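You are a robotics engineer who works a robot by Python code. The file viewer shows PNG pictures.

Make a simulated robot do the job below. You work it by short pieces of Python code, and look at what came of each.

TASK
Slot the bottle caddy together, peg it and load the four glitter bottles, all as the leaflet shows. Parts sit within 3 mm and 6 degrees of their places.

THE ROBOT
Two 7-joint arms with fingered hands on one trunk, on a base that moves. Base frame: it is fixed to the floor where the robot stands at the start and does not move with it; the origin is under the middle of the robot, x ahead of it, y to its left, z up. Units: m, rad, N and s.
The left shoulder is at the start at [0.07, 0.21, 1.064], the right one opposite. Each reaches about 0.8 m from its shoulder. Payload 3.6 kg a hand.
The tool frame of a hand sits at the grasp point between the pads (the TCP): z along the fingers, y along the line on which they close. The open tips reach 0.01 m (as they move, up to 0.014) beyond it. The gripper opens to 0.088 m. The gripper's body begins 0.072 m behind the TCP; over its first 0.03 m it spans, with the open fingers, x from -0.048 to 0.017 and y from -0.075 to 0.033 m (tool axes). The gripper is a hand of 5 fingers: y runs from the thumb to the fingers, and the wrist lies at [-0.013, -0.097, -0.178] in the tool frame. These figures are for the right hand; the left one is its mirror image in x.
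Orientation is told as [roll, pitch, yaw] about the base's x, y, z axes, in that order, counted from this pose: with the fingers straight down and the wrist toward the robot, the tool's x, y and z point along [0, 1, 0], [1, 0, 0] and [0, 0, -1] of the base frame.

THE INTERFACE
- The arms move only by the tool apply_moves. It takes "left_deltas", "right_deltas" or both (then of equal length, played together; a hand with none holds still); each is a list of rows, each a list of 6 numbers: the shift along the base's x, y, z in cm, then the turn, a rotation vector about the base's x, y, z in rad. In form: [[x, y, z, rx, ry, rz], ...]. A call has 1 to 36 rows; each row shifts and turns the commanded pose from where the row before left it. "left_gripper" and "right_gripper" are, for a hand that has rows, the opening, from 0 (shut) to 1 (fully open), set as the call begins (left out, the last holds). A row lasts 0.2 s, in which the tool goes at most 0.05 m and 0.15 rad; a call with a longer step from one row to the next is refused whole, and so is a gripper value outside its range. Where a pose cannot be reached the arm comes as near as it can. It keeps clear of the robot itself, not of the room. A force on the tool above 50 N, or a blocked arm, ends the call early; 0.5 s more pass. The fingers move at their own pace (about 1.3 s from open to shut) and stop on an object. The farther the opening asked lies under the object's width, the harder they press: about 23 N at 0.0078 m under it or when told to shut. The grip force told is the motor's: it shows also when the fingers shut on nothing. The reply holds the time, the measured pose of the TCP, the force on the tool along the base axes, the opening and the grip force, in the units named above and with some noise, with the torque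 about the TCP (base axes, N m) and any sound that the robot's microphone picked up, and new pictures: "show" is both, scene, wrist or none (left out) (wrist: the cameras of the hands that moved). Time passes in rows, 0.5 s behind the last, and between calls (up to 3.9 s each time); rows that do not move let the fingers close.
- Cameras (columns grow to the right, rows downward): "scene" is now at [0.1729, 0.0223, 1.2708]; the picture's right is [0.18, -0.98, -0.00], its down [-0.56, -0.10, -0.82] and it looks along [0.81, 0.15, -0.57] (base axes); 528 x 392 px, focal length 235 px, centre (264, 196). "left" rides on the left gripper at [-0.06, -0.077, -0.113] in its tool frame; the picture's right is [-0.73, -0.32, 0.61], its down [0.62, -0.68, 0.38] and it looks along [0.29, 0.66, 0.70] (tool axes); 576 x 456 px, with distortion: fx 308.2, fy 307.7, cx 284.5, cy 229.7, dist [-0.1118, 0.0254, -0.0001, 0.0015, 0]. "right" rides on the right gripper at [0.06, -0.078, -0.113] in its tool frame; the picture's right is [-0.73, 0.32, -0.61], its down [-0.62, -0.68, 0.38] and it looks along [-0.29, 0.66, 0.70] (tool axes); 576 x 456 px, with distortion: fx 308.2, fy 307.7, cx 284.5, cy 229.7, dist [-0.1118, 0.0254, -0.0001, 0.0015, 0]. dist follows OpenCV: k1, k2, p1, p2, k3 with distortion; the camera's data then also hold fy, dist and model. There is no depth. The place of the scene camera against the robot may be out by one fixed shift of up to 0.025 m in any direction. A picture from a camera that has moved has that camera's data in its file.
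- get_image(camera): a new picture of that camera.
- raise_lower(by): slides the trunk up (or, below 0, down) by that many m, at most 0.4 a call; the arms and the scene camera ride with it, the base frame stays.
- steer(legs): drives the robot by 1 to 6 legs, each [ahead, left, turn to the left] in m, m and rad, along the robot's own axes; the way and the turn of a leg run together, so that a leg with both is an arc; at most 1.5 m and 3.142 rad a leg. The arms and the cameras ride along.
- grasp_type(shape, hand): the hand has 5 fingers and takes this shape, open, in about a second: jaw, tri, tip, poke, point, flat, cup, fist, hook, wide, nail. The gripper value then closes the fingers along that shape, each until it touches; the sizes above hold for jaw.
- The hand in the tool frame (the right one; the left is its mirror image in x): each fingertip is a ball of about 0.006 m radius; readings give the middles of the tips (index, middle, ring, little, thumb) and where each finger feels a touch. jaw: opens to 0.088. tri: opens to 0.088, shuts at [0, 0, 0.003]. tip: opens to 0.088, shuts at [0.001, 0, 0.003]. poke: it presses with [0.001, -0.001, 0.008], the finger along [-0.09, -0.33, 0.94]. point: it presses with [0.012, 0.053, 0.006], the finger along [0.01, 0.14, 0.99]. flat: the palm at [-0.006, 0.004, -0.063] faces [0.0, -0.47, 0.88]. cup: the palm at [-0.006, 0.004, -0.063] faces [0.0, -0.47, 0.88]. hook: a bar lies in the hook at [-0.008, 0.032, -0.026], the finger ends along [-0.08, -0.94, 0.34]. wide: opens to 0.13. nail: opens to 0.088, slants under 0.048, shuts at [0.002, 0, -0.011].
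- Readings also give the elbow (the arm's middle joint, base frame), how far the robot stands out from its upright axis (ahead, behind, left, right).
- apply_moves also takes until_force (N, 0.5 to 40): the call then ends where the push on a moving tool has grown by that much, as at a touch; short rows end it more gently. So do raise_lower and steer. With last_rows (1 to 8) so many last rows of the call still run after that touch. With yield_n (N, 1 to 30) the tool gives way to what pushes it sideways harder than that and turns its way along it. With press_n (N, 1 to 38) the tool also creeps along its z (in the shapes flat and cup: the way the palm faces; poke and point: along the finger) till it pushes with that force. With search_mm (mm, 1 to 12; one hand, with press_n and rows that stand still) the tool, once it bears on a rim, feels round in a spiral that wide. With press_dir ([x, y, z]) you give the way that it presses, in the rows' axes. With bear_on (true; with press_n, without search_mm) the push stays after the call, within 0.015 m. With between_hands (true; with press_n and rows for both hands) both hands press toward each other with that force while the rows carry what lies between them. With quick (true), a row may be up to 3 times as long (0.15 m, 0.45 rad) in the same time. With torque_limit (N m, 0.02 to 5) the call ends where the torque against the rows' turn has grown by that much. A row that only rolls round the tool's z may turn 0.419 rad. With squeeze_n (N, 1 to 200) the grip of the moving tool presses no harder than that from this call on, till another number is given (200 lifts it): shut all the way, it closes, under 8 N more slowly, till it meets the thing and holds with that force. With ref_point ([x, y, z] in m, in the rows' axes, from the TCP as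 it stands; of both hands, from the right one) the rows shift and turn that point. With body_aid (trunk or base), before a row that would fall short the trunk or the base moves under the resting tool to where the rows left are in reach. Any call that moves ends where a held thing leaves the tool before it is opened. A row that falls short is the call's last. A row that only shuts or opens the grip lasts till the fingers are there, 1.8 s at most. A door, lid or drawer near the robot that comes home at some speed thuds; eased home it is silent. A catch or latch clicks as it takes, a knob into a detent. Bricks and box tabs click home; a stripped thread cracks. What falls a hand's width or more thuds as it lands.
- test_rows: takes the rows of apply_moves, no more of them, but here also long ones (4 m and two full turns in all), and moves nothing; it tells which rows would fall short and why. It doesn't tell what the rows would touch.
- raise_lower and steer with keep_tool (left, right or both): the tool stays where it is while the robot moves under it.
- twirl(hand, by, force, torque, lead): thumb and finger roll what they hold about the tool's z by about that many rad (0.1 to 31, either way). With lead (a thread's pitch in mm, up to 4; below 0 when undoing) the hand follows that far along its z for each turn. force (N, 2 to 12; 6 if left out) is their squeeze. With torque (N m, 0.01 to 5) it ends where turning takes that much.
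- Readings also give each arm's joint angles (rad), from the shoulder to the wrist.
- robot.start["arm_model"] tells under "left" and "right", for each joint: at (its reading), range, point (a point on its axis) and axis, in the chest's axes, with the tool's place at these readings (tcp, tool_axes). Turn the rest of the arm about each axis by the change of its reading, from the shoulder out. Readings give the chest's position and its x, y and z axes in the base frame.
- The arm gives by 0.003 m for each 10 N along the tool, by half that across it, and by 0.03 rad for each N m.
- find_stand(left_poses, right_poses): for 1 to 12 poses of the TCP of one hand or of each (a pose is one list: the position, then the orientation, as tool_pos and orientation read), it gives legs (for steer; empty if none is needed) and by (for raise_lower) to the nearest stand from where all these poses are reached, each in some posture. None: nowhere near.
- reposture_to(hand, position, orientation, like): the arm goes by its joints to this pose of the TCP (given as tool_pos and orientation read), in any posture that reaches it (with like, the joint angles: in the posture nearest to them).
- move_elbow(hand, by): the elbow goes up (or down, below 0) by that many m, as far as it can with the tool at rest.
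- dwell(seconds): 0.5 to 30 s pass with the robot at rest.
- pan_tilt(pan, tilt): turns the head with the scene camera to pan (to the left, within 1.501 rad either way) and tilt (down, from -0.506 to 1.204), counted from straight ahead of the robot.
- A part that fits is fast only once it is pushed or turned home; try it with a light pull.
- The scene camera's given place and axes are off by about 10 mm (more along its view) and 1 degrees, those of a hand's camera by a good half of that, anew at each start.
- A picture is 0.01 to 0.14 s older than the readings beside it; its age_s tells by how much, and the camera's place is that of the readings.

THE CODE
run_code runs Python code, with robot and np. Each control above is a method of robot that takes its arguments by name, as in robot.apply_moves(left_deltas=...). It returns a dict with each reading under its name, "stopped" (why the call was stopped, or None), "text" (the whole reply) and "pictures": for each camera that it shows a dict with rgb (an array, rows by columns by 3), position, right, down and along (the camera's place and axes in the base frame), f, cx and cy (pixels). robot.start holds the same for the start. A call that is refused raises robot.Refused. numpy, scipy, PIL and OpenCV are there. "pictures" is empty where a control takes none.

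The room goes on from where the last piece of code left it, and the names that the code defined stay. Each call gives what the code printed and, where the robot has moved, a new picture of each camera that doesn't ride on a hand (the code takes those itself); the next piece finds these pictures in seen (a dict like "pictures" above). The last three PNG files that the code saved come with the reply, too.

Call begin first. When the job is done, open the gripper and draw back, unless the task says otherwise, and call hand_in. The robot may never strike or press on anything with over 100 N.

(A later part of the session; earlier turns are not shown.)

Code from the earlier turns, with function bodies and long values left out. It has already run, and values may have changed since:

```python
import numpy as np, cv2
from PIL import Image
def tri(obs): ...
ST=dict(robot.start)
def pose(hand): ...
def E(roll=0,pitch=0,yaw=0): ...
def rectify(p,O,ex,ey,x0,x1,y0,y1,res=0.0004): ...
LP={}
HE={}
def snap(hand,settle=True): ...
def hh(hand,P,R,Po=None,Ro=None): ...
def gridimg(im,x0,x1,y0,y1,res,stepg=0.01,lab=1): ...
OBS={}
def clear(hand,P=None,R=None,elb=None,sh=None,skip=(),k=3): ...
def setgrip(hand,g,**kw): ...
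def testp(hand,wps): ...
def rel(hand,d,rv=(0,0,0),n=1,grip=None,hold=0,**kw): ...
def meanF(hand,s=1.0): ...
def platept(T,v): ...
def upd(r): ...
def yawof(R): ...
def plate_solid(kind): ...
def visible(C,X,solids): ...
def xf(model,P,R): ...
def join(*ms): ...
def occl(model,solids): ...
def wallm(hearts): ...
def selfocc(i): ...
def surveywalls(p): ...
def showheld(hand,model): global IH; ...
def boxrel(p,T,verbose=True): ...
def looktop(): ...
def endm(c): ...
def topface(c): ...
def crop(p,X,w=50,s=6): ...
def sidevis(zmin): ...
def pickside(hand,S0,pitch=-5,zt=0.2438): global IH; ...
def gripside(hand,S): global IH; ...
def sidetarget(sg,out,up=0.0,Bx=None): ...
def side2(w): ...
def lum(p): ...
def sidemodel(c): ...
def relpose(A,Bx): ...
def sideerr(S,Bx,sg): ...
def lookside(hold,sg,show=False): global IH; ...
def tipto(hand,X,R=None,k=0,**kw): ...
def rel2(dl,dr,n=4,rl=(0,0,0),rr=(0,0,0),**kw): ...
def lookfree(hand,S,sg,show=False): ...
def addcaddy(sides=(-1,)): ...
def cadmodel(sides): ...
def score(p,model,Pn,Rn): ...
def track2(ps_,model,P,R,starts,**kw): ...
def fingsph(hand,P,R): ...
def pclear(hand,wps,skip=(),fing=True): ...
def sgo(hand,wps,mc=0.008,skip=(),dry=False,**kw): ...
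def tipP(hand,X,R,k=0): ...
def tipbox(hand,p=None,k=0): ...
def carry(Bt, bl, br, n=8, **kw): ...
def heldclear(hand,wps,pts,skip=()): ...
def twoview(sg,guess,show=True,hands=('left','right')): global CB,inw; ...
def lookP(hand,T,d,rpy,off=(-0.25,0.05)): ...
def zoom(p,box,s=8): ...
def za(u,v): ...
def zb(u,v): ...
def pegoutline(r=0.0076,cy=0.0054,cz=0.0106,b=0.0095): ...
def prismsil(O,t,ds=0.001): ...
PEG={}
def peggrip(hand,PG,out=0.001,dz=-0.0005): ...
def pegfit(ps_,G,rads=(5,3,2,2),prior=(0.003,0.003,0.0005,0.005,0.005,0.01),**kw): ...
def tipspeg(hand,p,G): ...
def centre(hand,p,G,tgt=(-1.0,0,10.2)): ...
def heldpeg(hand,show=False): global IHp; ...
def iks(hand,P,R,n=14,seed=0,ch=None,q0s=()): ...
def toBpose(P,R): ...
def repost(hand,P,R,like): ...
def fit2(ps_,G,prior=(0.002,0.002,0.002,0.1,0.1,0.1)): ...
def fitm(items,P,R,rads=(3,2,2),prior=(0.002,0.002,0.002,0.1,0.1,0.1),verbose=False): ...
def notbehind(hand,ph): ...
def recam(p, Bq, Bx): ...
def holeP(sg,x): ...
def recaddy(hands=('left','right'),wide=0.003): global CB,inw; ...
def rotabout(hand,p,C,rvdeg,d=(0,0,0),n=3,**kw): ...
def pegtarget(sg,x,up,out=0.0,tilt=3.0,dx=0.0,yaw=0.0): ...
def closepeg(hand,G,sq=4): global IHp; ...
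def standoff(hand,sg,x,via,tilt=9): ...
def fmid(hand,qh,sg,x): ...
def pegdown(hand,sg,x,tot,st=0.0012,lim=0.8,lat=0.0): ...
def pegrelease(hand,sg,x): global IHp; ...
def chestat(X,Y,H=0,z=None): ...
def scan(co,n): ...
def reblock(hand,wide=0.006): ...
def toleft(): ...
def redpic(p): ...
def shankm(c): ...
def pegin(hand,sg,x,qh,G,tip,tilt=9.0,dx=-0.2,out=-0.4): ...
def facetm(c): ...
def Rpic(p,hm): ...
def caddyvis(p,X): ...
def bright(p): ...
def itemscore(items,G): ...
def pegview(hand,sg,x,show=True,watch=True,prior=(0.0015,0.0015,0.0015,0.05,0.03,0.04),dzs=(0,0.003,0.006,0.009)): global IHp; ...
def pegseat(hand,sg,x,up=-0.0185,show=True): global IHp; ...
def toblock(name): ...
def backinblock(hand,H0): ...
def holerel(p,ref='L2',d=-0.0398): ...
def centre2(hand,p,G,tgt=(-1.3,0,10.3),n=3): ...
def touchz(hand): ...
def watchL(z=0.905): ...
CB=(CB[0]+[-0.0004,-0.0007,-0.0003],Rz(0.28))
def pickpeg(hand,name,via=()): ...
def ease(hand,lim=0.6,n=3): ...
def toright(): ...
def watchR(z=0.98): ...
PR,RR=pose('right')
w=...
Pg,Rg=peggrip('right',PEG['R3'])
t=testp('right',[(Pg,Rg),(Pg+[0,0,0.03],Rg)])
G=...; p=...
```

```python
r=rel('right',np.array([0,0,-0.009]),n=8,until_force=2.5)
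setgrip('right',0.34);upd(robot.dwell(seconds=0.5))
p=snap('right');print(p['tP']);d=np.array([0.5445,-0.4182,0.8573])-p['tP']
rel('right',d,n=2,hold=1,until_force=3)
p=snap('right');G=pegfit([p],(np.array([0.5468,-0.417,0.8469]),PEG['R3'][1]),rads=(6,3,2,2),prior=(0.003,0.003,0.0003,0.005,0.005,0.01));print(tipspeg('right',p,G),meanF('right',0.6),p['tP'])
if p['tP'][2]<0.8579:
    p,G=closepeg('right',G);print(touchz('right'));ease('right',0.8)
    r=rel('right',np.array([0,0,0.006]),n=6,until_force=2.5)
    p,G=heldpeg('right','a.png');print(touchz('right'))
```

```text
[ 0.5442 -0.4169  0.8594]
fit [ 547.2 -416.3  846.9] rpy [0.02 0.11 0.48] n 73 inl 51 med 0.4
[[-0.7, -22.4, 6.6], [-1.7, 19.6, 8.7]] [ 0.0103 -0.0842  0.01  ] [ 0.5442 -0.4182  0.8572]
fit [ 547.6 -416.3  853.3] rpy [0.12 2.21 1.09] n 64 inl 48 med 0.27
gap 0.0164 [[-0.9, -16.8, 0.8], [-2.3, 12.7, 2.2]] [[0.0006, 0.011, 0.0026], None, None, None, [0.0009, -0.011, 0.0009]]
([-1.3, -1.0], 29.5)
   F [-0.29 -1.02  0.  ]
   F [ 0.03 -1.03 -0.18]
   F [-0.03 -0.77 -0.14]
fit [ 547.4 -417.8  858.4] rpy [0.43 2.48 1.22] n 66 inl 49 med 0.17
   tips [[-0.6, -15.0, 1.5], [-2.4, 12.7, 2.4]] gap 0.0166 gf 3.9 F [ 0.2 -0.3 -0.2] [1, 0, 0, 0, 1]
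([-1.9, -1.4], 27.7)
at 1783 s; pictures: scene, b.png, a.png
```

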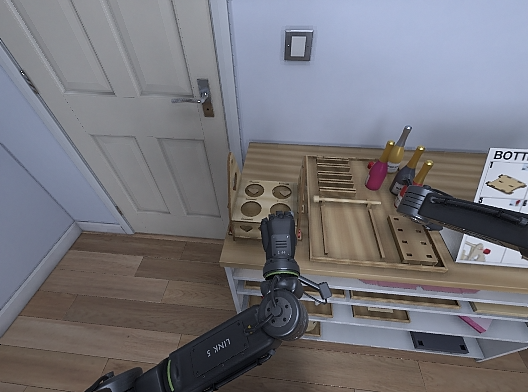

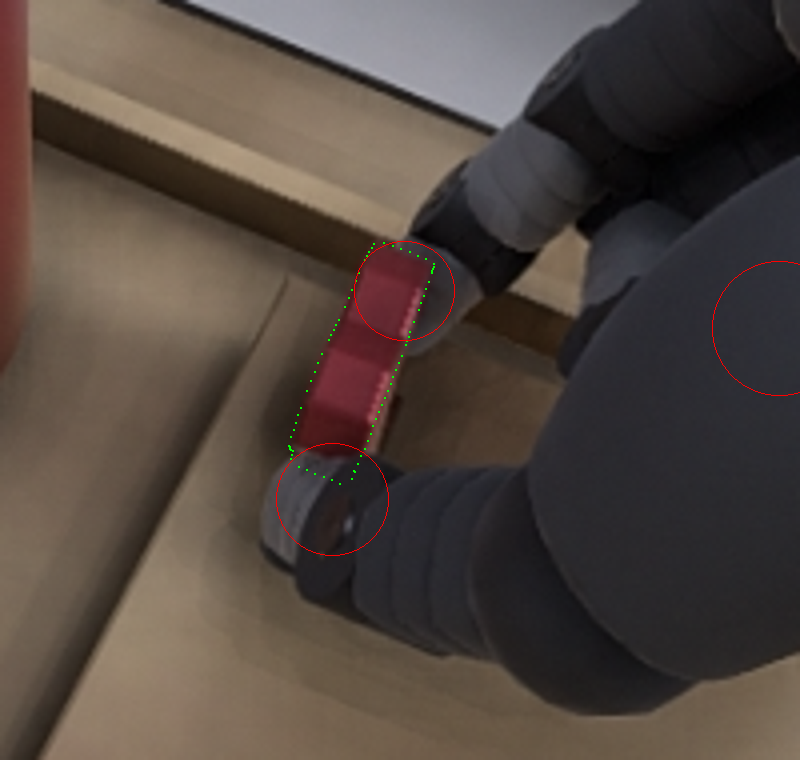

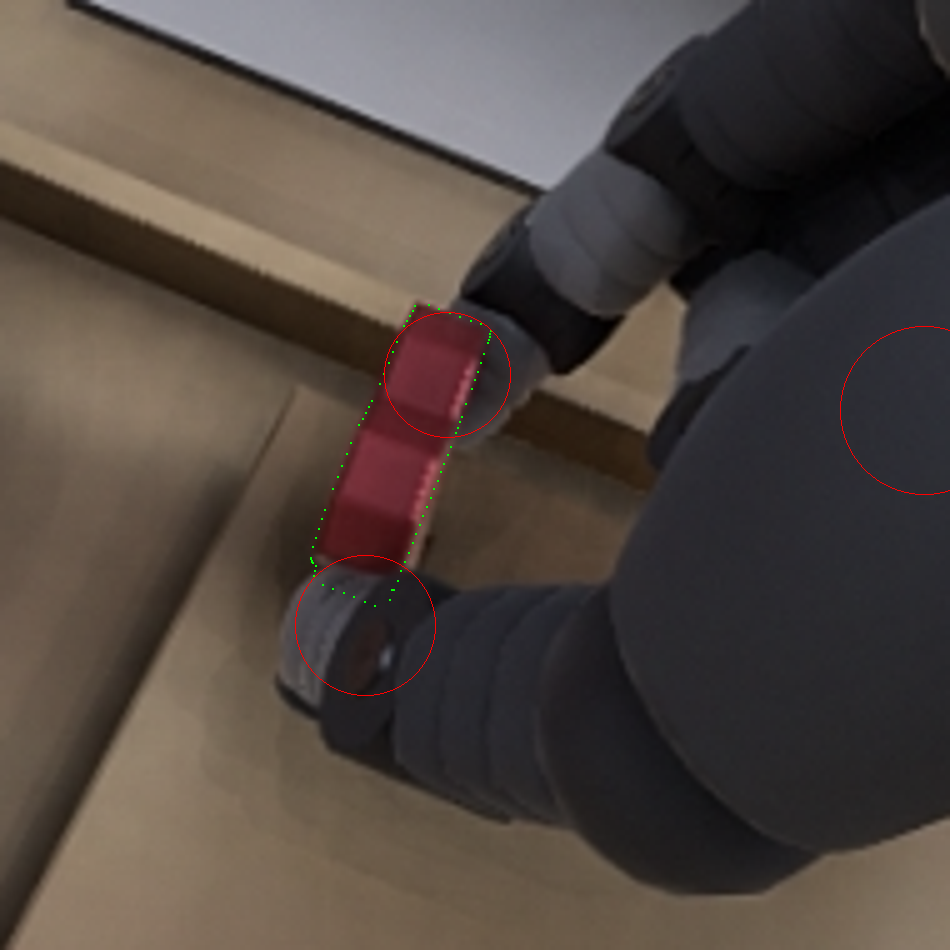

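```python
r=rel('right',np.array([0,0,0.018]),n=8,until_force=3)
p,G=heldpeg('right');print(touchz('right'))
if not r['stopped']:
    PEG.pop('R3');toright();p,G=heldpeg('right','b.png');print(touchz('right'))
    _=recaddy(hands=('left',),wide=0.003);print(CB[0],yawof(CB[1]))
    qh,G,tip=standoff('right',-1,-0.022,[(np.array([0.48,-0.17,0.98]),E(38,0,0))]);print(touchz('right'))
```

```text
fit [ 549.  -417.2  875.9] rpy [0.85 2.94 0.79] n 65 inl 49 med 0.24
   tips [[-0.8, -15.0, 1.7], [-2.7, 12.8, 2.4]] gap 0.0162 gf 3.7 F [-0.1 -0.1  0.4] [1, 0, 0, 0, 1]
([-2.0, -1.8], 27.7)
right clear [(0.0139, 'pegs', 'f0'), (0.0366, 'red', 'f0'), (0.0422, 'leaflet', 'palm')] 
[1.684, 1.056, -2.073, 1.827, 1.274, -0.283, 1.203]
fit [ 467.  -216.3  977.4] rpy [ 0.4  -6.89 91.74] n 65 inl 42 med 0.44
   tips [[-1.8, -15.7, 0.9], [-2.9, 12.1, 1.5]] gap 0.0162 gf 3.8 F [ 0.1 -0.  -0.2] [1, 0, 0, 0, 1]
([-1.9, -0.4], 27.7)
track2 [515.2  15.2 842. ] rpy [0.01 0.05 0.57] [[692.0, 1555.0]]
[0.5152 0.0152 0.842 ] 0.5725513260619247
rpy [40.3 -0.5 -1.4] hh 0.057
right clear [(0.0153, 'cs-1_0', 'f0'), (0.0155, 'cs-1_1', 'f0'), (0.033, 'cs-1_2', 'f4')] 
  caddy seen [ 1.2  1.1 -0.3] [-0.4 -0.2  0.1] 0.33 0.52
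  tip[x,out,up] [ 1.8 18.   7.1] roll 1.4 tilt 4.4 yaw -0.6 score [83, 62, 50, 61] fingers [[16.1, 20.9, 28.7], [-11.6, 22.2, 29.3]] midx 2.3 gap 0.0162 F [ 0.2 -0.2 -0.2]
[(0.037, 'cs-1_1', 'palm'), (0.038, 'cs-1_2', 'palm'), (0.043, 'cs-1_0', 'palm')]
([-1.8, -1.1], 27.7)
at 1797 s; pictures: scene, b.png, a.png
```

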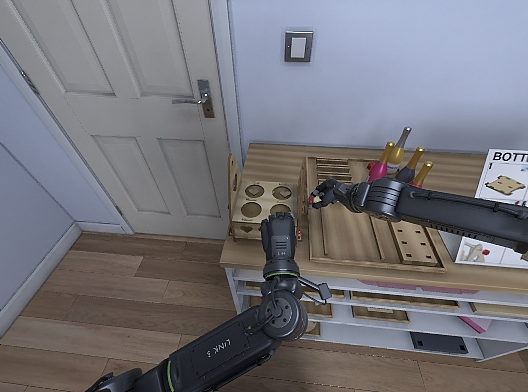

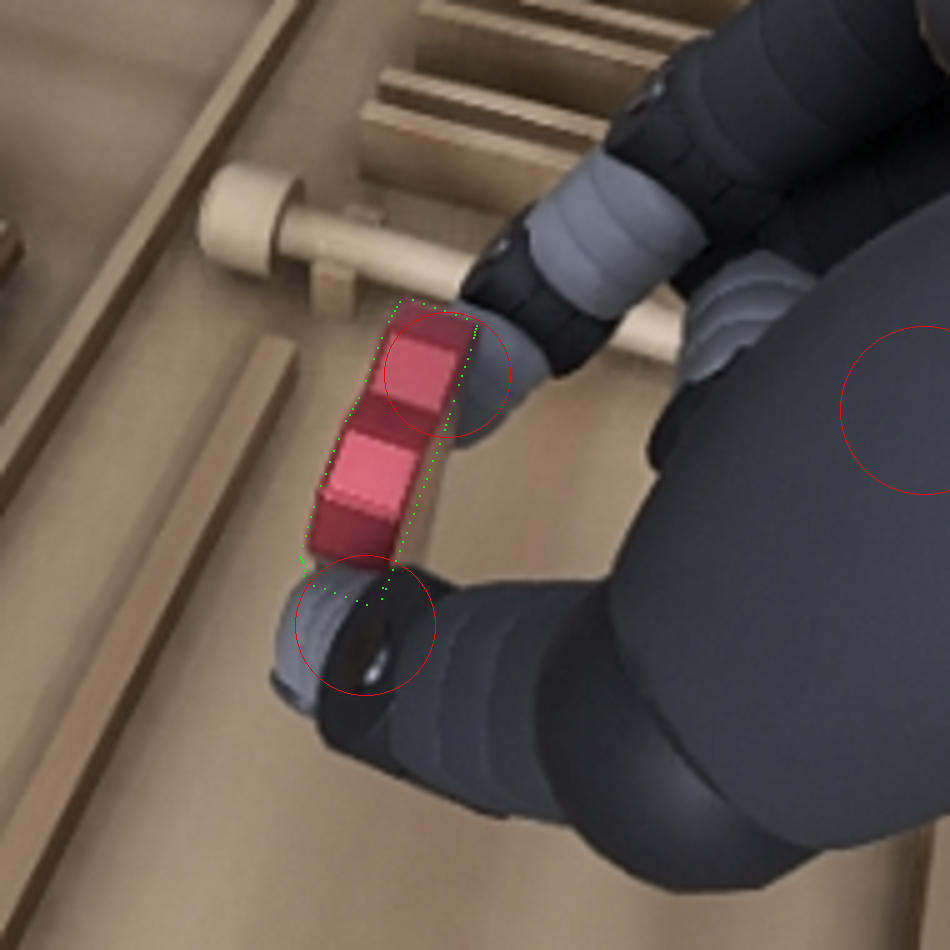

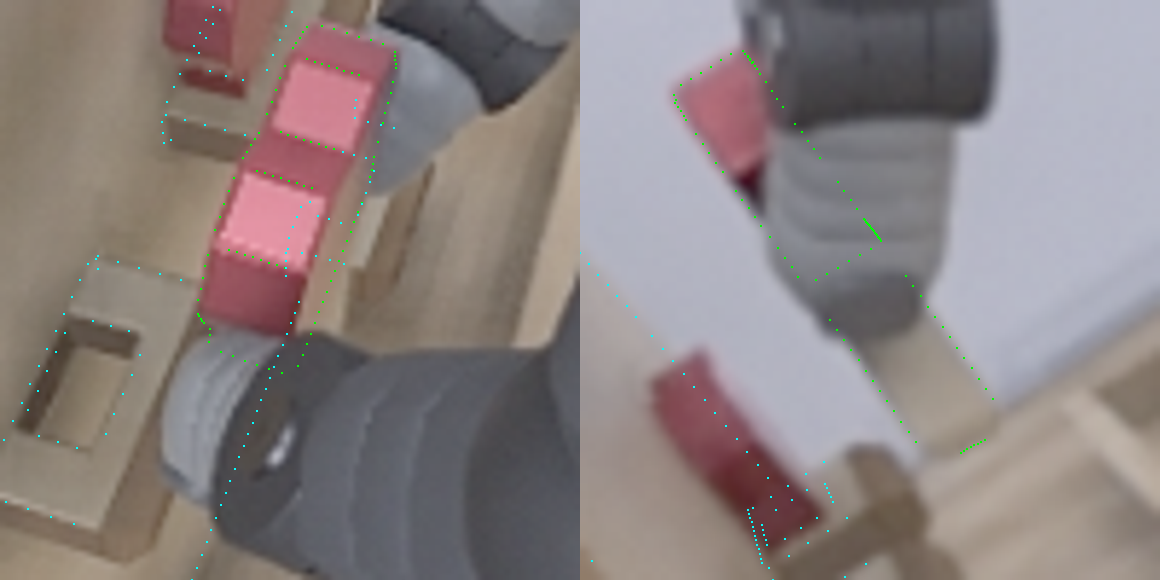

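```python
qh,G,tip=pegin('right',-1,-0.022,qh,G,tip,tilt=8.0,dx=-0.1,out=-0.3)
pw=snap('left');Image.fromarray(crop(pw,platept(CB,holeP(-1,-0.022)+[0,0,0.005]),28,14)).save('b.png')
```

```text
caddy seen [0.1 1.7 0.2] [-0.2 -0.2  0. ] 0.46 0.5
  tip[x,out,up] [-1.7  3.1  4.4] roll 0.4 tilt 6.9 yaw -0.0 score [77, 52, 42, 47] fingers [[12.6, 6.7, 25.8], [-15.1, 8.1, 25.6]] midx -1.2 gap 0.0162 F [-0.1  0.5  0.2]
  caddy seen [ 0.7  1.4 -0.6] [-0.2 -0.3  0. ] 0.48 0.47
  tip[x,out,up] [0.5 0.1 2.9] roll 0.1 tilt 6.0 yaw 0.1 score [81, 46, 49, 44] fingers [[14.6, 3.3, 24.4], [-13.2, 4.8, 24.2]] midx 0.7 gap 0.0162 F [-0.2  0.  -0.3]
  caddy seen [1.  2.6 0.1] [-0.  -0.2 -0. ] 0.45 0.46
  tip[x,out,up] [-0.5 -0.1  1.3] roll 0.1 tilt 5.9 yaw 0.0 score [81, 53, 49, 43] fingers [[13.5, 3.2, 22.8], [-14.2, 4.6, 22.5]] midx -0.4 gap 0.0162 F [ 0.3  0.2 -0.2]
[(0.02, 'cs-1_1', 'palm'), (0.023, 'cs-1_0', 'palm'), (0.024, 'cs-1_2', 'palm')]
at 1802 s; pictures: scene, a.png, b.png
```

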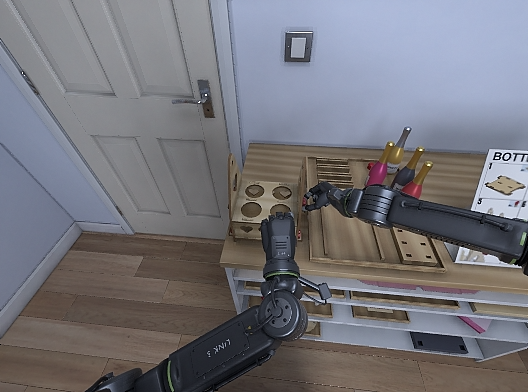

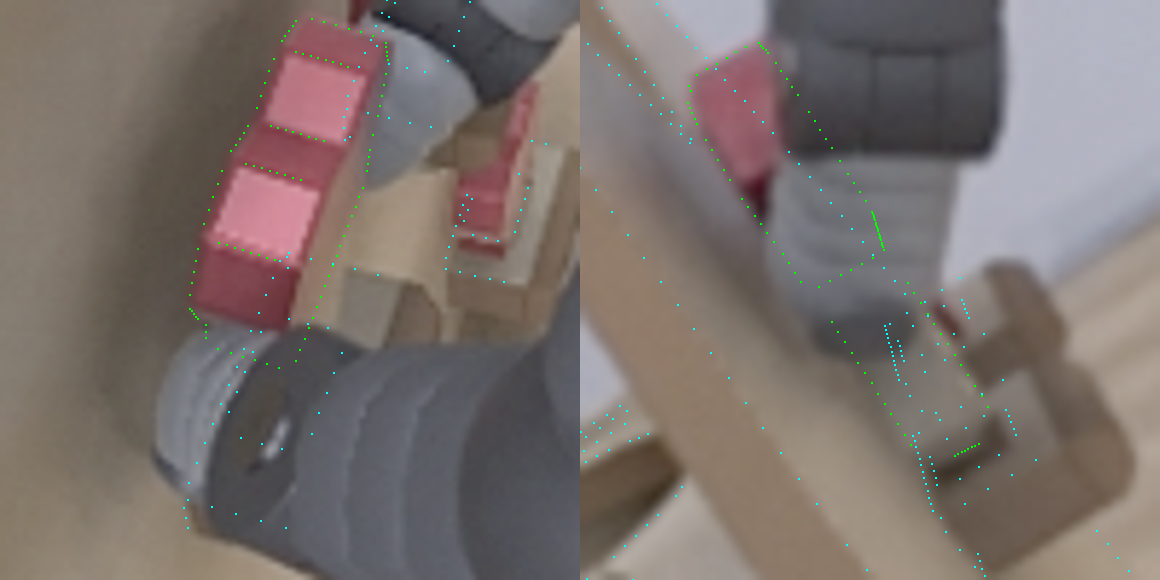

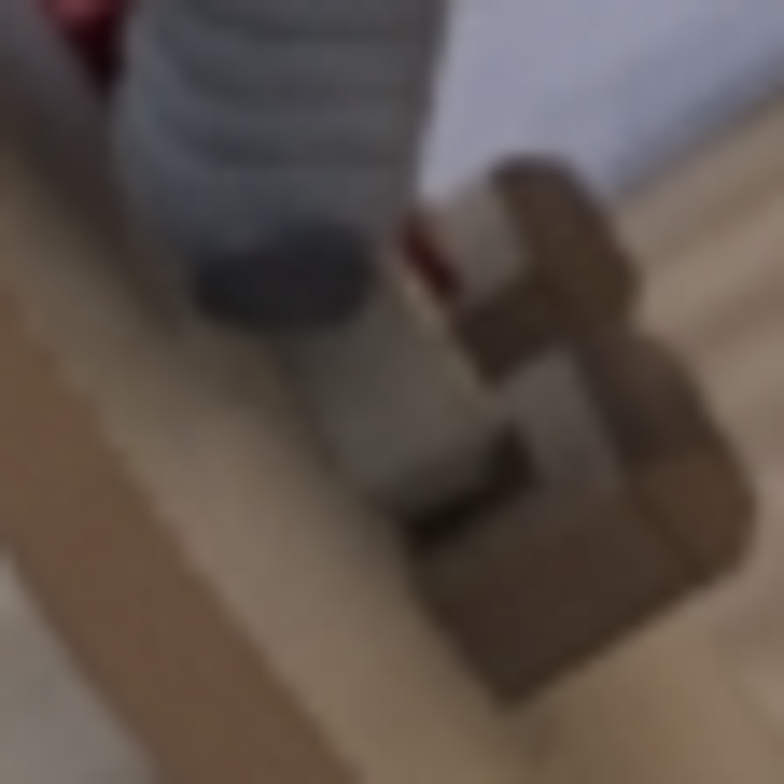

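```python
qh,G,tip=pegdown('right',-1,-0.022,0.0055,lat=0.0)
```

```text
down 1.1 [ 0.   0.5 -0.1] 0.0162
   down 2.2 [0.2 0.1 0.2] 0.0162
   down 3.3 [-0.  -0.1 -0.2] 0.0162
   down 4.4 [-0.1  0.  -0.2] 0.0162
   down 5.5 [ 0.1 -0.2 -0.4] 0.0162
  caddy seen [1.6 1.2 0.3] [-0.4 -0.4  0. ] 0.41 0.47
  tip[x,out,up] [ 0.1 -0.3 -3. ] roll -0.2 tilt 6.1 yaw -0.2 score [77, 72, 46, 46] fingers [[14.0, 3.0, 18.4], [-13.8, 4.5, 18.2]] midx 0.1 gap 0.0162 F [ 0.2 -0.   0. ]
at 1810 s; pictures: scene, a.png
```

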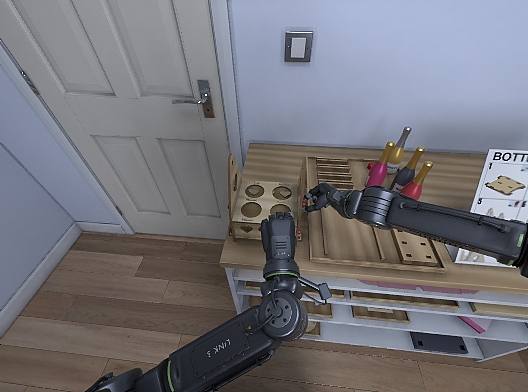

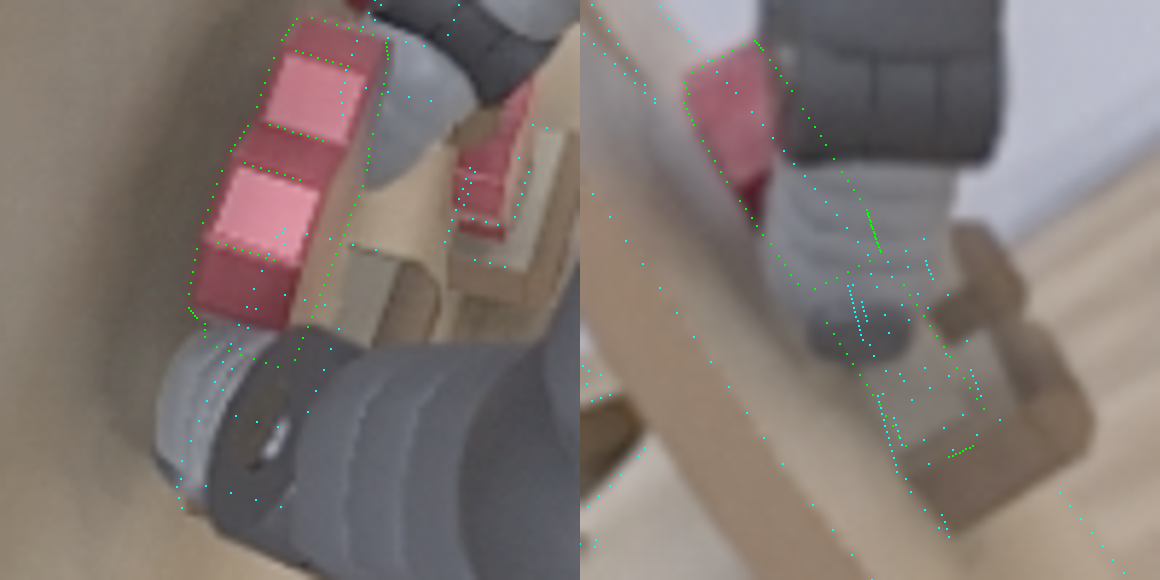

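```python
qh,G,tip=pegdown('right',-1,-0.022,0.002,st=0.001,lat=0.0)
if tip[2]<-3.2: qh,G,tip=pegrelease('right',-1,-0.022)
```

```text
down 1.0 [ 0.  -0.  -0.5] 0.0162
   down 2.0 [-0.1  0.4  0. ] 0.0162
  caddy seen [ 0.7  0.9 -0.2] [-0.  -0.3 -0. ] 0.38 0.43
  tip[x,out,up] [ 0.5 -3.6 -4.6] roll -0.3 tilt 12.9 yaw -0.1 score [58, 53, 52, 54] fingers [[14.2, 3.3, 16.2], [-13.6, 4.7, 16.0]] midx 0.3 gap 0.0162 F [-0.3 -0.  -0.2]
  caddy seen [ 0.8  0.6 -0.2] [-0.  -0.2 -0.1] 0.36 0.43
  tip[x,out,up] [  0.1  -0.7 -18. ] roll -1.1 tilt 0.4 yaw -0.1 score [110, 97, 47, 28] fingers [[23.2, 16.4, 24.3], [-20.3, 17.6, 25.4]] midx 1.4 gap 0.0292 F [ 0.2 -0.2  0.5]
at 1819 s; pictures: scene, b.png, a.png
```

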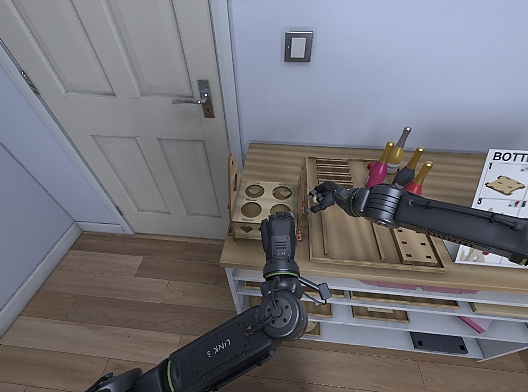

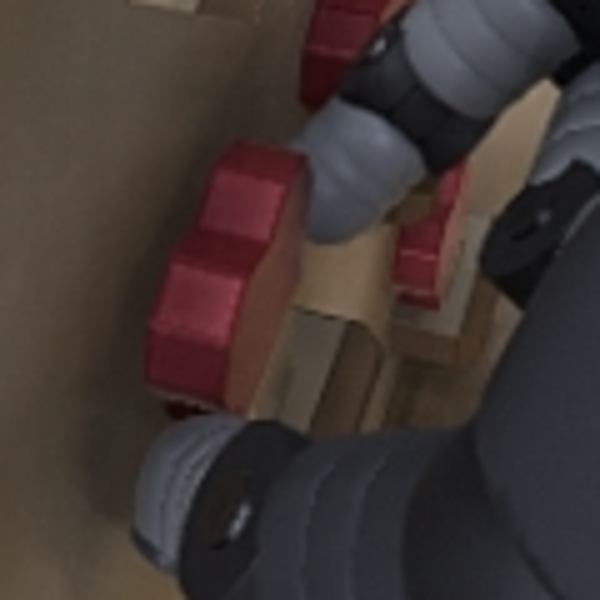

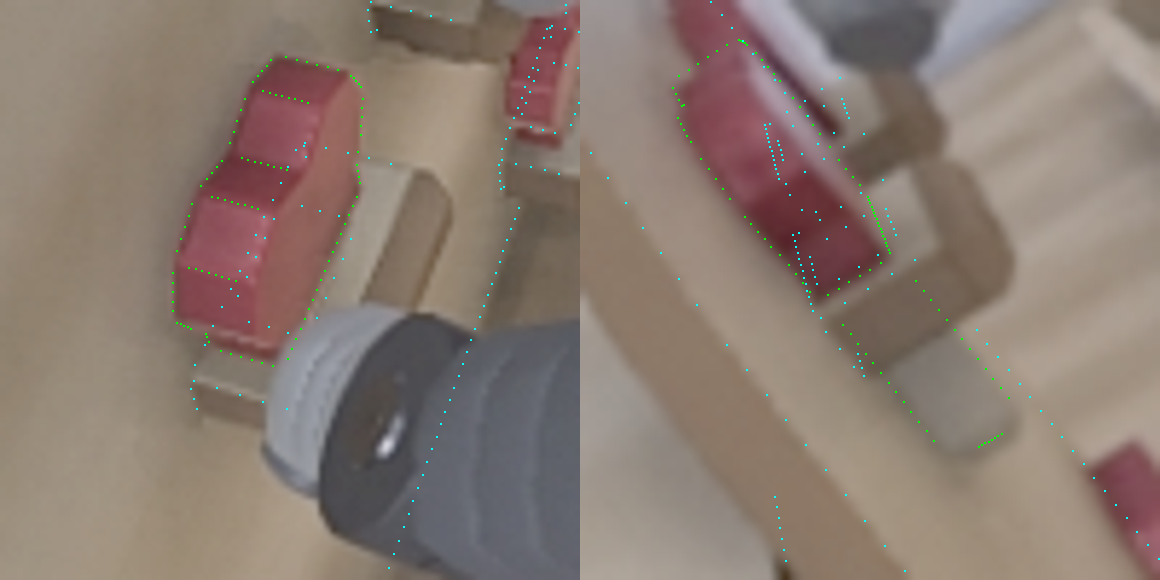

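```python
PR,RR=pose('right')
sgo('right',[(PR+[-0.005,-0.05,0.015],RR),(np.array([0.46,-0.22,1.0]),E(38,0,0))],mc=0.003)
import glob
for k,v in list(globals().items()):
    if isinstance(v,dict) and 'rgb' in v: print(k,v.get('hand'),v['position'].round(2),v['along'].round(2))
print(sorted(glob.glob('*.png')))
print({k:v for k,v in OBS.items() if k in('red','redn','cs1_0','cs1_1','cs1_2','cs1_3','caddy')})
```

```text
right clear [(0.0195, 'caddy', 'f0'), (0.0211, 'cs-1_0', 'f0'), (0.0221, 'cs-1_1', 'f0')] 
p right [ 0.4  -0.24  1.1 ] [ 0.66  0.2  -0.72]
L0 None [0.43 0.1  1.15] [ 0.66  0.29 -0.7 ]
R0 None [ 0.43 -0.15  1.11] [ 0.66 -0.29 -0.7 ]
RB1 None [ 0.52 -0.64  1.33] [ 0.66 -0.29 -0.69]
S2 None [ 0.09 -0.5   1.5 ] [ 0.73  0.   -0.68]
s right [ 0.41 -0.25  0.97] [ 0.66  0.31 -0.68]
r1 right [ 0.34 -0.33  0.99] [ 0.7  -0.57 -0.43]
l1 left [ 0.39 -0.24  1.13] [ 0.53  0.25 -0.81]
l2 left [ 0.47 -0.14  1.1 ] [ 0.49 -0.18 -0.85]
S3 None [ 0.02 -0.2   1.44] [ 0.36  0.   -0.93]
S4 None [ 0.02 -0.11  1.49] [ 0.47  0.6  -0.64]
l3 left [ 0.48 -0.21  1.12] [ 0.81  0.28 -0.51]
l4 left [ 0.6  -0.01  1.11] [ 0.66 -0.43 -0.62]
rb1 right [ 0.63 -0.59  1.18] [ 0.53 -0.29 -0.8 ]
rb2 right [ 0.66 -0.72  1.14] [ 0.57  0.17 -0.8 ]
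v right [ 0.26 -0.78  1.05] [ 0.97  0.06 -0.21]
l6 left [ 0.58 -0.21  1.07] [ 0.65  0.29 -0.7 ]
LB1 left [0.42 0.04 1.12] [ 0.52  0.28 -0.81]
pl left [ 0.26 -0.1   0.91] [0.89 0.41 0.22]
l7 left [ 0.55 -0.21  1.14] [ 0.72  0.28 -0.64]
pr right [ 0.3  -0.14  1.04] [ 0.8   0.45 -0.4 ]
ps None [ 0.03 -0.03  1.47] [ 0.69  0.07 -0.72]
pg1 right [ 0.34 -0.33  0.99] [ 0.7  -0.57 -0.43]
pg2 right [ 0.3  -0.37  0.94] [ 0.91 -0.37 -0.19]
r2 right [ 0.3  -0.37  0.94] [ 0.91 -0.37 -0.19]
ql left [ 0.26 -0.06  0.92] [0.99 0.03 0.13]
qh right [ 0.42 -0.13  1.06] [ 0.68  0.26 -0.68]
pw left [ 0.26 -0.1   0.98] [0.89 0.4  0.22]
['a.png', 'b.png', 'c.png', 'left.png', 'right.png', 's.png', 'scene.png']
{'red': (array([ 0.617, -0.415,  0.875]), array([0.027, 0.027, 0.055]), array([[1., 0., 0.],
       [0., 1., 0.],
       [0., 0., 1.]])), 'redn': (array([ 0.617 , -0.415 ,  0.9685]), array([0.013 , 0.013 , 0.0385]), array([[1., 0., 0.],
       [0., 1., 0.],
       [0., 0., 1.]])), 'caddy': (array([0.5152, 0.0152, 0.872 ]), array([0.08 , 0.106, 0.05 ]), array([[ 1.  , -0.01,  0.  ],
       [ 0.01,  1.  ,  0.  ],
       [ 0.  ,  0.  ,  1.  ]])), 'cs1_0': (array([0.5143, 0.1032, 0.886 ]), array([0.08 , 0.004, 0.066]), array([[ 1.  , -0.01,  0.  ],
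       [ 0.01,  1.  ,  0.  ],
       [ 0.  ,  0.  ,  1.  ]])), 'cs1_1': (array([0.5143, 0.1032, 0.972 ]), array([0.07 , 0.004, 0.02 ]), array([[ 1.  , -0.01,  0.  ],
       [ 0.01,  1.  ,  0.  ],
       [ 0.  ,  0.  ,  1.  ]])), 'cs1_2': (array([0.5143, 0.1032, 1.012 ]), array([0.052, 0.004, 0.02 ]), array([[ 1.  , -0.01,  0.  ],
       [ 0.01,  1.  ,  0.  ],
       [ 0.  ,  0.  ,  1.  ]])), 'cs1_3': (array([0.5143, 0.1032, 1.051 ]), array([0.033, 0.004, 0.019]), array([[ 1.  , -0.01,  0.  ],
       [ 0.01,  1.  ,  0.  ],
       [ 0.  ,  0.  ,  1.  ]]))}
at 1822 s; pictures: scene
```

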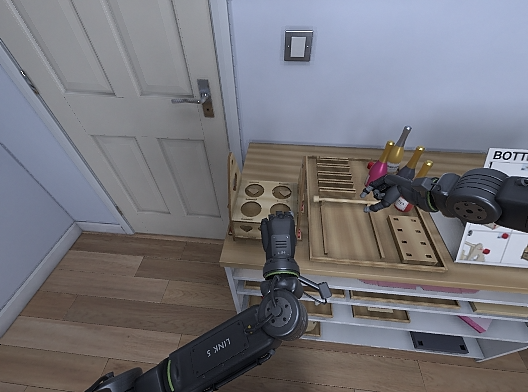

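```python
O=np.array([0.43,-0.50,0.8192]);ey=np.array([0.578-0.43,0,1.083-0.8192]);Ln=np.linalg.norm(ey);ey/=Ln;ex=np.array([0,-1.,0])
Image.fromarray(rectify(v,O,ex,ey,-0.01,0.43,-0.01,Ln+0.01,res=0.0003)).save('a.png')
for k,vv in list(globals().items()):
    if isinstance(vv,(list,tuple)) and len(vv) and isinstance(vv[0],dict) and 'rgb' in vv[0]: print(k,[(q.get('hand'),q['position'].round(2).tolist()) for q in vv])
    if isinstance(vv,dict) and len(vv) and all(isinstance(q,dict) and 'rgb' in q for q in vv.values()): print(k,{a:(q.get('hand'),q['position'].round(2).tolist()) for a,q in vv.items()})
```

```text
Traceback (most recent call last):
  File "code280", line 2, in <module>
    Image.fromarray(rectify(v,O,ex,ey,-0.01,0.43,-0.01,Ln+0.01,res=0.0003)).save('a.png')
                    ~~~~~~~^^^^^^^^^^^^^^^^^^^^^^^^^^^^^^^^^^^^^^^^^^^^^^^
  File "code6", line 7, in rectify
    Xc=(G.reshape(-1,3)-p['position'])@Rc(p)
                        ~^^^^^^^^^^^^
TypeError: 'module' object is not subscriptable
at 1822 s; pictures: none, as the robot has not moved
```

```python
O=np.array([0.43,-0.50,0.8192]);ey=np.array([0.578-0.43,0,1.083-0.8192]);Ln=np.linalg.norm(ey);ey/=Ln;ex=np.array([0,-1.,0])
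def leafcrop(key,x0,x1,y0,y1,fn,res=0.00014): Image.fromarray(rectify(LP[key],O,ex,ey,x0,x1,y0,y1,res=res)).save(fn)
leafcrop((0.275,0.085),0.20,0.42,0.0,0.17,'a.png',0.00018)
leafcrop((0.15,0.11),0.09,0.32,0.0,0.17,'b.png',0.00018)
leafcrop((0.36,0.12),0.2,0.42,0.07,0.2,'c.png',0.00018)
```

```text
at 1822 s; pictures: a.png, b.png, c.png
```

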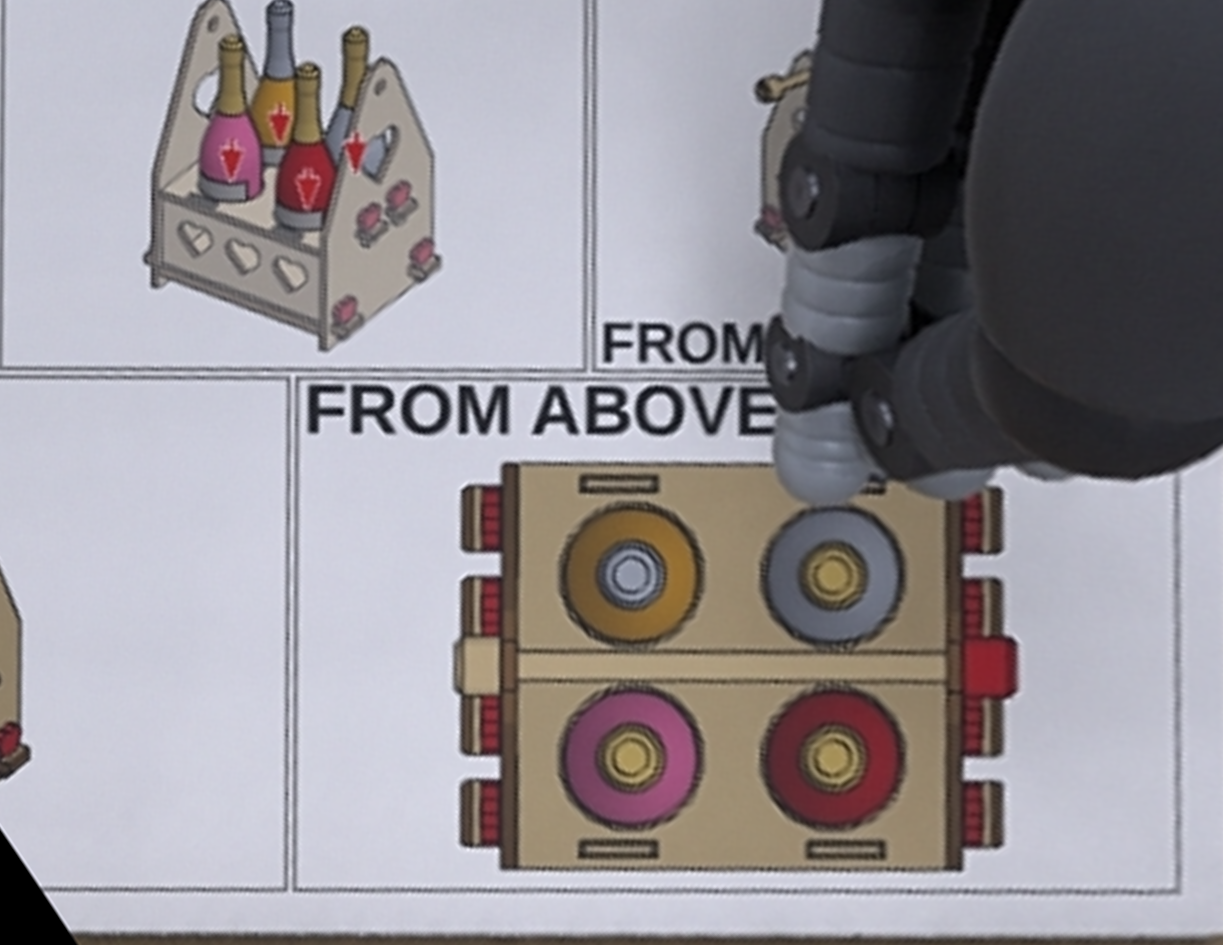

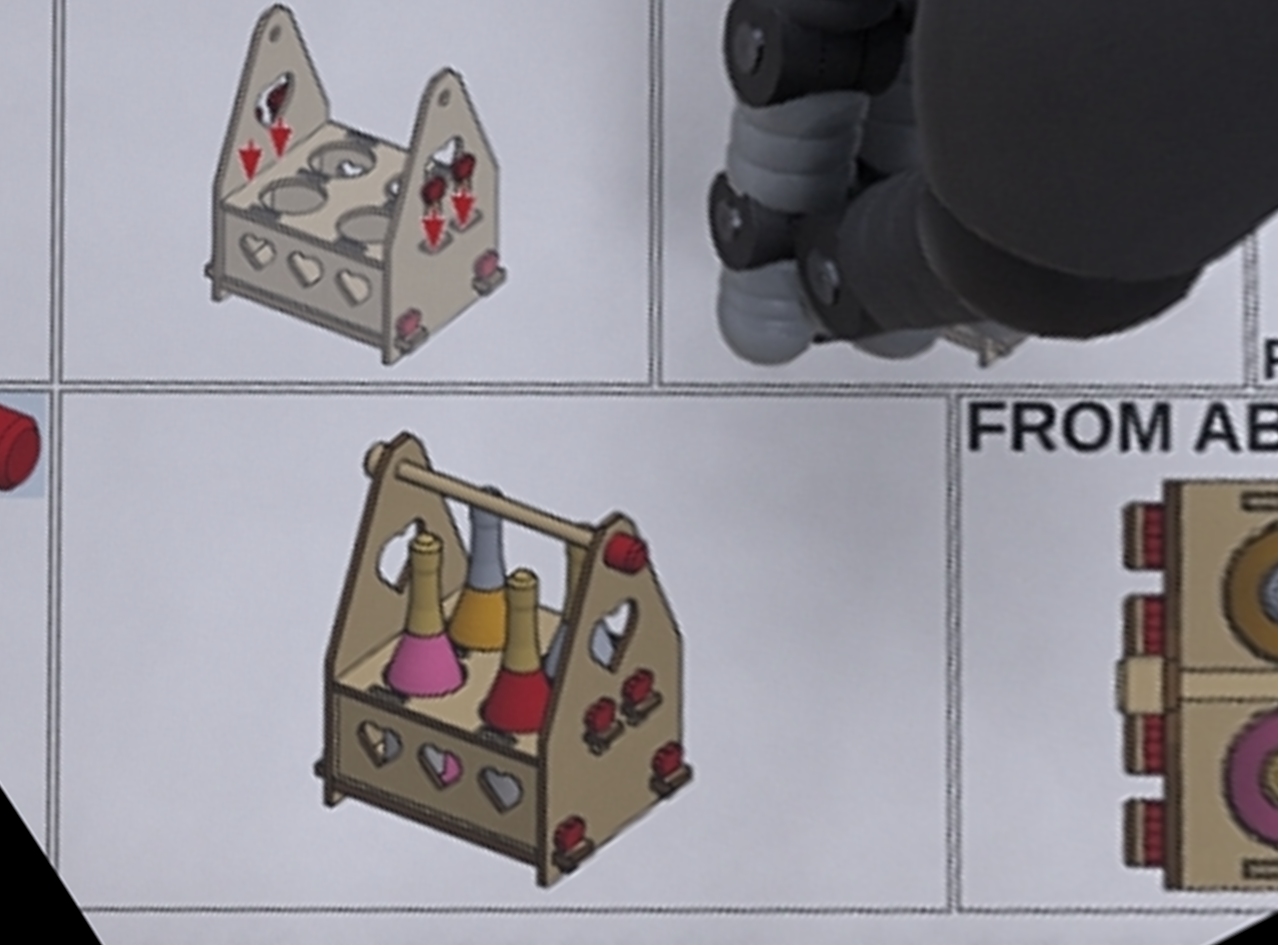

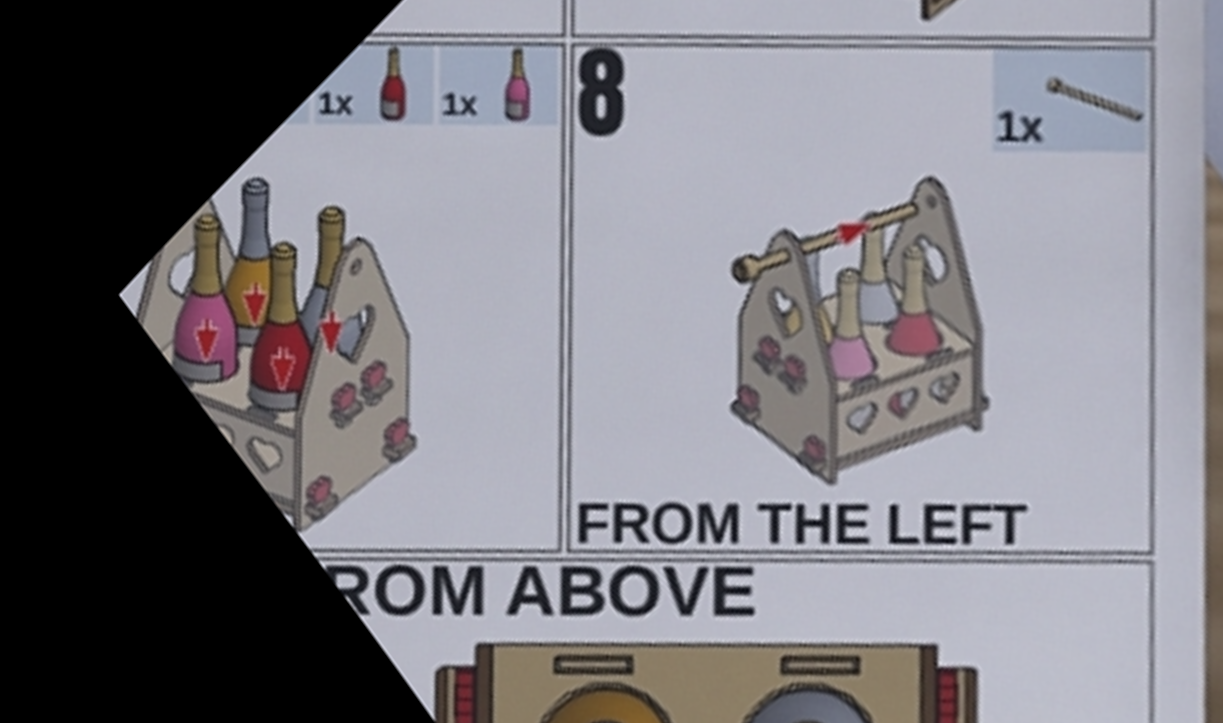

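```python
T=np.array([0.70,-0.39,0.90]);BV={}
for nm,d,rpy,off in(('a',0.30,(30,-15,-35),(-0.35,0.0)),):
    P,R=lookP('right',T,d,rpy,off);print(P,P+R@HE['right'][0])
    if sgo('right',[(P,R)],mc=0.02,dry=True):
        sgo('right',[(P,R)],mc=0.02);BV[nm]=snap('right');Image.fromarray(BV[nm]['rgb']).resize((1152,912),Image.BICUBIC).save(nm+'.png')
```

```text
[ 0.5456 -0.4243  0.9864] [ 0.4612 -0.3694  1.0804]
right clear [(0.0173, 'leaflet', 'palm'), (0.0331, 'redn', 'f0'), (0.0568, 'red', 'f0')]
at 1822 s; pictures: scene
```

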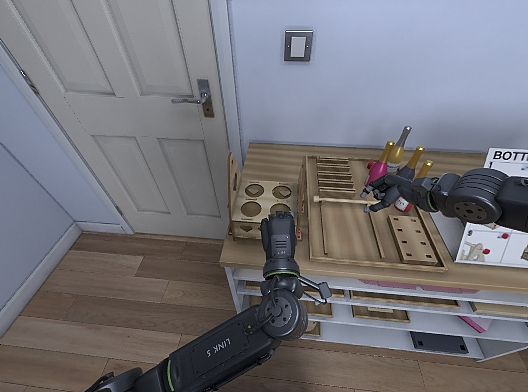

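```python
def tryview(hand,nm,T,d,rpy,off,mc=0.025,via=()):
    P,R=lookP(hand,np.array(T),d,rpy,off);print(nm,P.round(3),(P+R@HE[hand][0]).round(3),'hh',round(hh(hand,P,R),3))
    if sgo(hand,list(via)+[(P,R)],mc=mc,dry=True):
        sgo(hand,list(via)+[(P,R)],mc=mc);BV[nm]=snap(hand);Image.fromarray(BV[nm]['rgb']).resize((1152,912),Image.BICUBIC).save(nm[0]+'.png');return True
tryview('right','a1',(0.70,-0.39,0.89),0.33,(25,-20,-50),(-0.3,-0.05))
tryview('right','b1',(0.70,-0.39,0.89),0.28,(25,-10,-75),(-0.3,-0.05))
```

```text
a1 [ 0.517 -0.343  0.977] [ 0.452 -0.256  1.062] hh 0.132
right clear [(0.0757, 'red', 'f0'), (0.0769, 'redn', 'f0'), (0.1007, 'pegs', 'f4')] 
right clear [(0.0757, 'red', 'f0'), (0.0769, 'redn', 'f0'), (0.1007, 'pegs', 'f4')] 
b1 [ 0.582 -0.317  0.97 ] [ 0.565 -0.226  1.072] hh 0.135
right clear [(0.057, 'red', 'f0'), (0.0585, 'redn', 'f0'), (0.0884, 'silver', 'f0')] 
right clear [(0.057, 'red', 'f0'), (0.0585, 'redn', 'f0'), (0.0884, 'silver', 'f0')]
at 1826 s; pictures: scene, a.png, b.png
```

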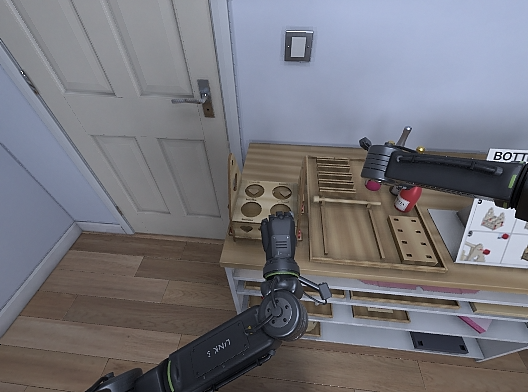

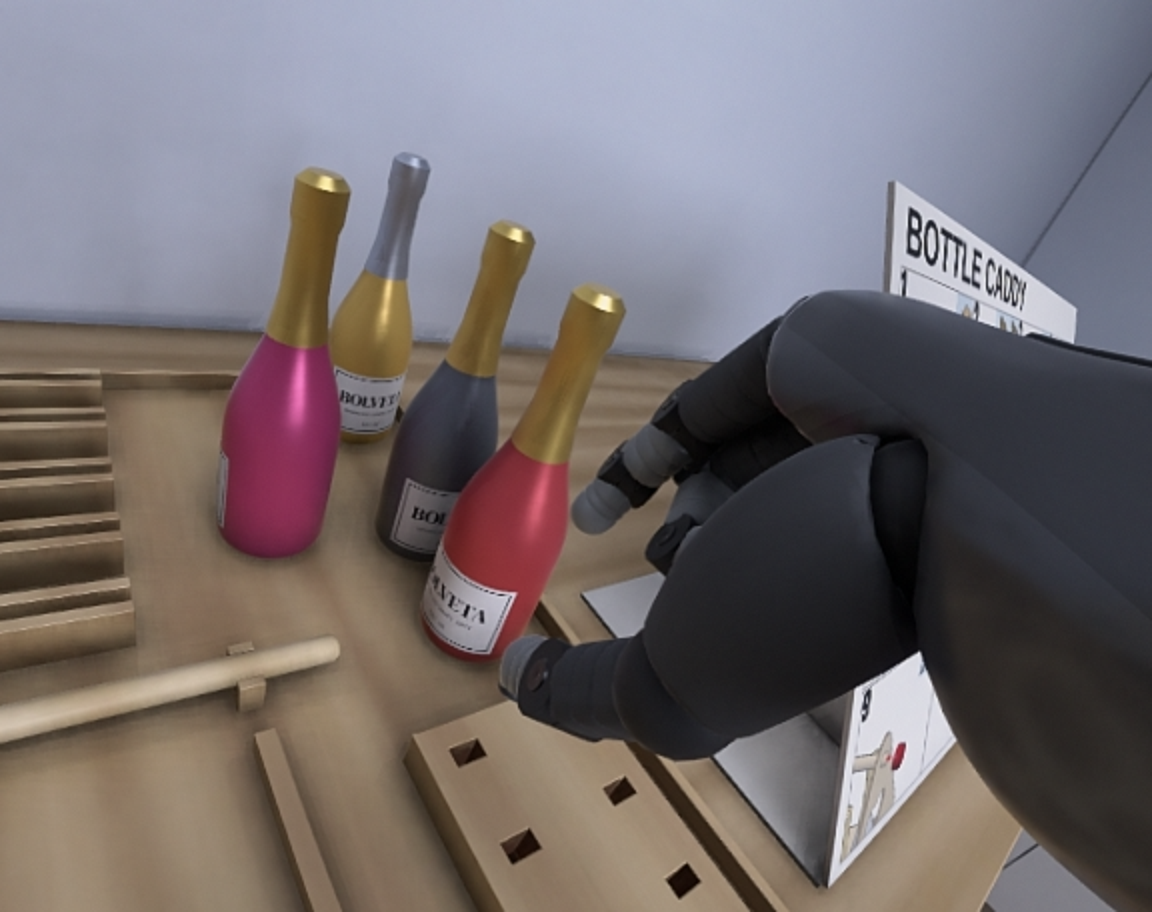

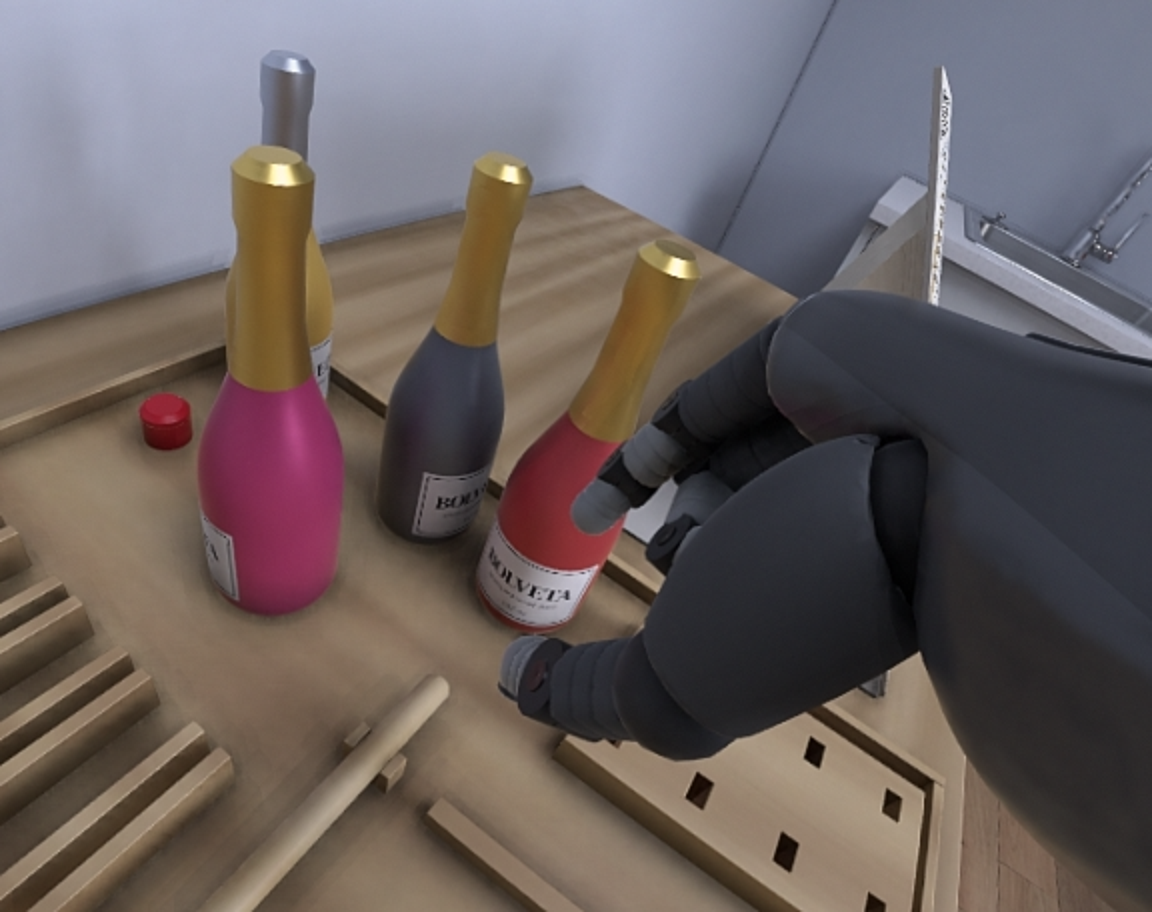

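```python
tp={'pink':((322,176),(272,155)),'gold':((411,158),(288,56)),'silver':((512,227),(502,160)),'red':((599,293),(670,250))}
BOT={}
for nm,(ua,ub) in tp.items():
    X,e=tri([(BV['a1'],np.array(ua)/2-0.25),(BV['b1'],np.array(ub)/2-0.25)]);print(nm,X.round(4),e);BOT[nm]=np.array([X[0],X[1],0.825])
ims=[]
for nm,vw in(('pink','a1'),('pink','b1'),('silver','b1'),('red','a1')):
    p=BV[vw];c=BOT[nm];d=c-p['position'];d[2]=0;d/=np.linalg.norm(d);ex_=np.cross(d,[0,0,1])
    ims.append(np.array(gridimg(rectify(p,c,ex_,np.array([0,0,1.]),-0.035,0.035,-0.02,0.195,res=0.0002),-0.035,0.035,-0.02,0.195,0.0002)))
Image.fromarray(np.hstack(ims)).save('a.png')
```

```text
pink [ 0.7077 -0.3367  1.0078] [1.1, 1.7]
gold [ 0.7988 -0.4124  1.0081] [0.8, 1.1]
silver [ 0.6878 -0.4152  1.0078] [0.6, 0.7]
red [ 0.6181 -0.4131  1.0076] [0.9, 1.1]
at 1826 s; pictures: a.png
```

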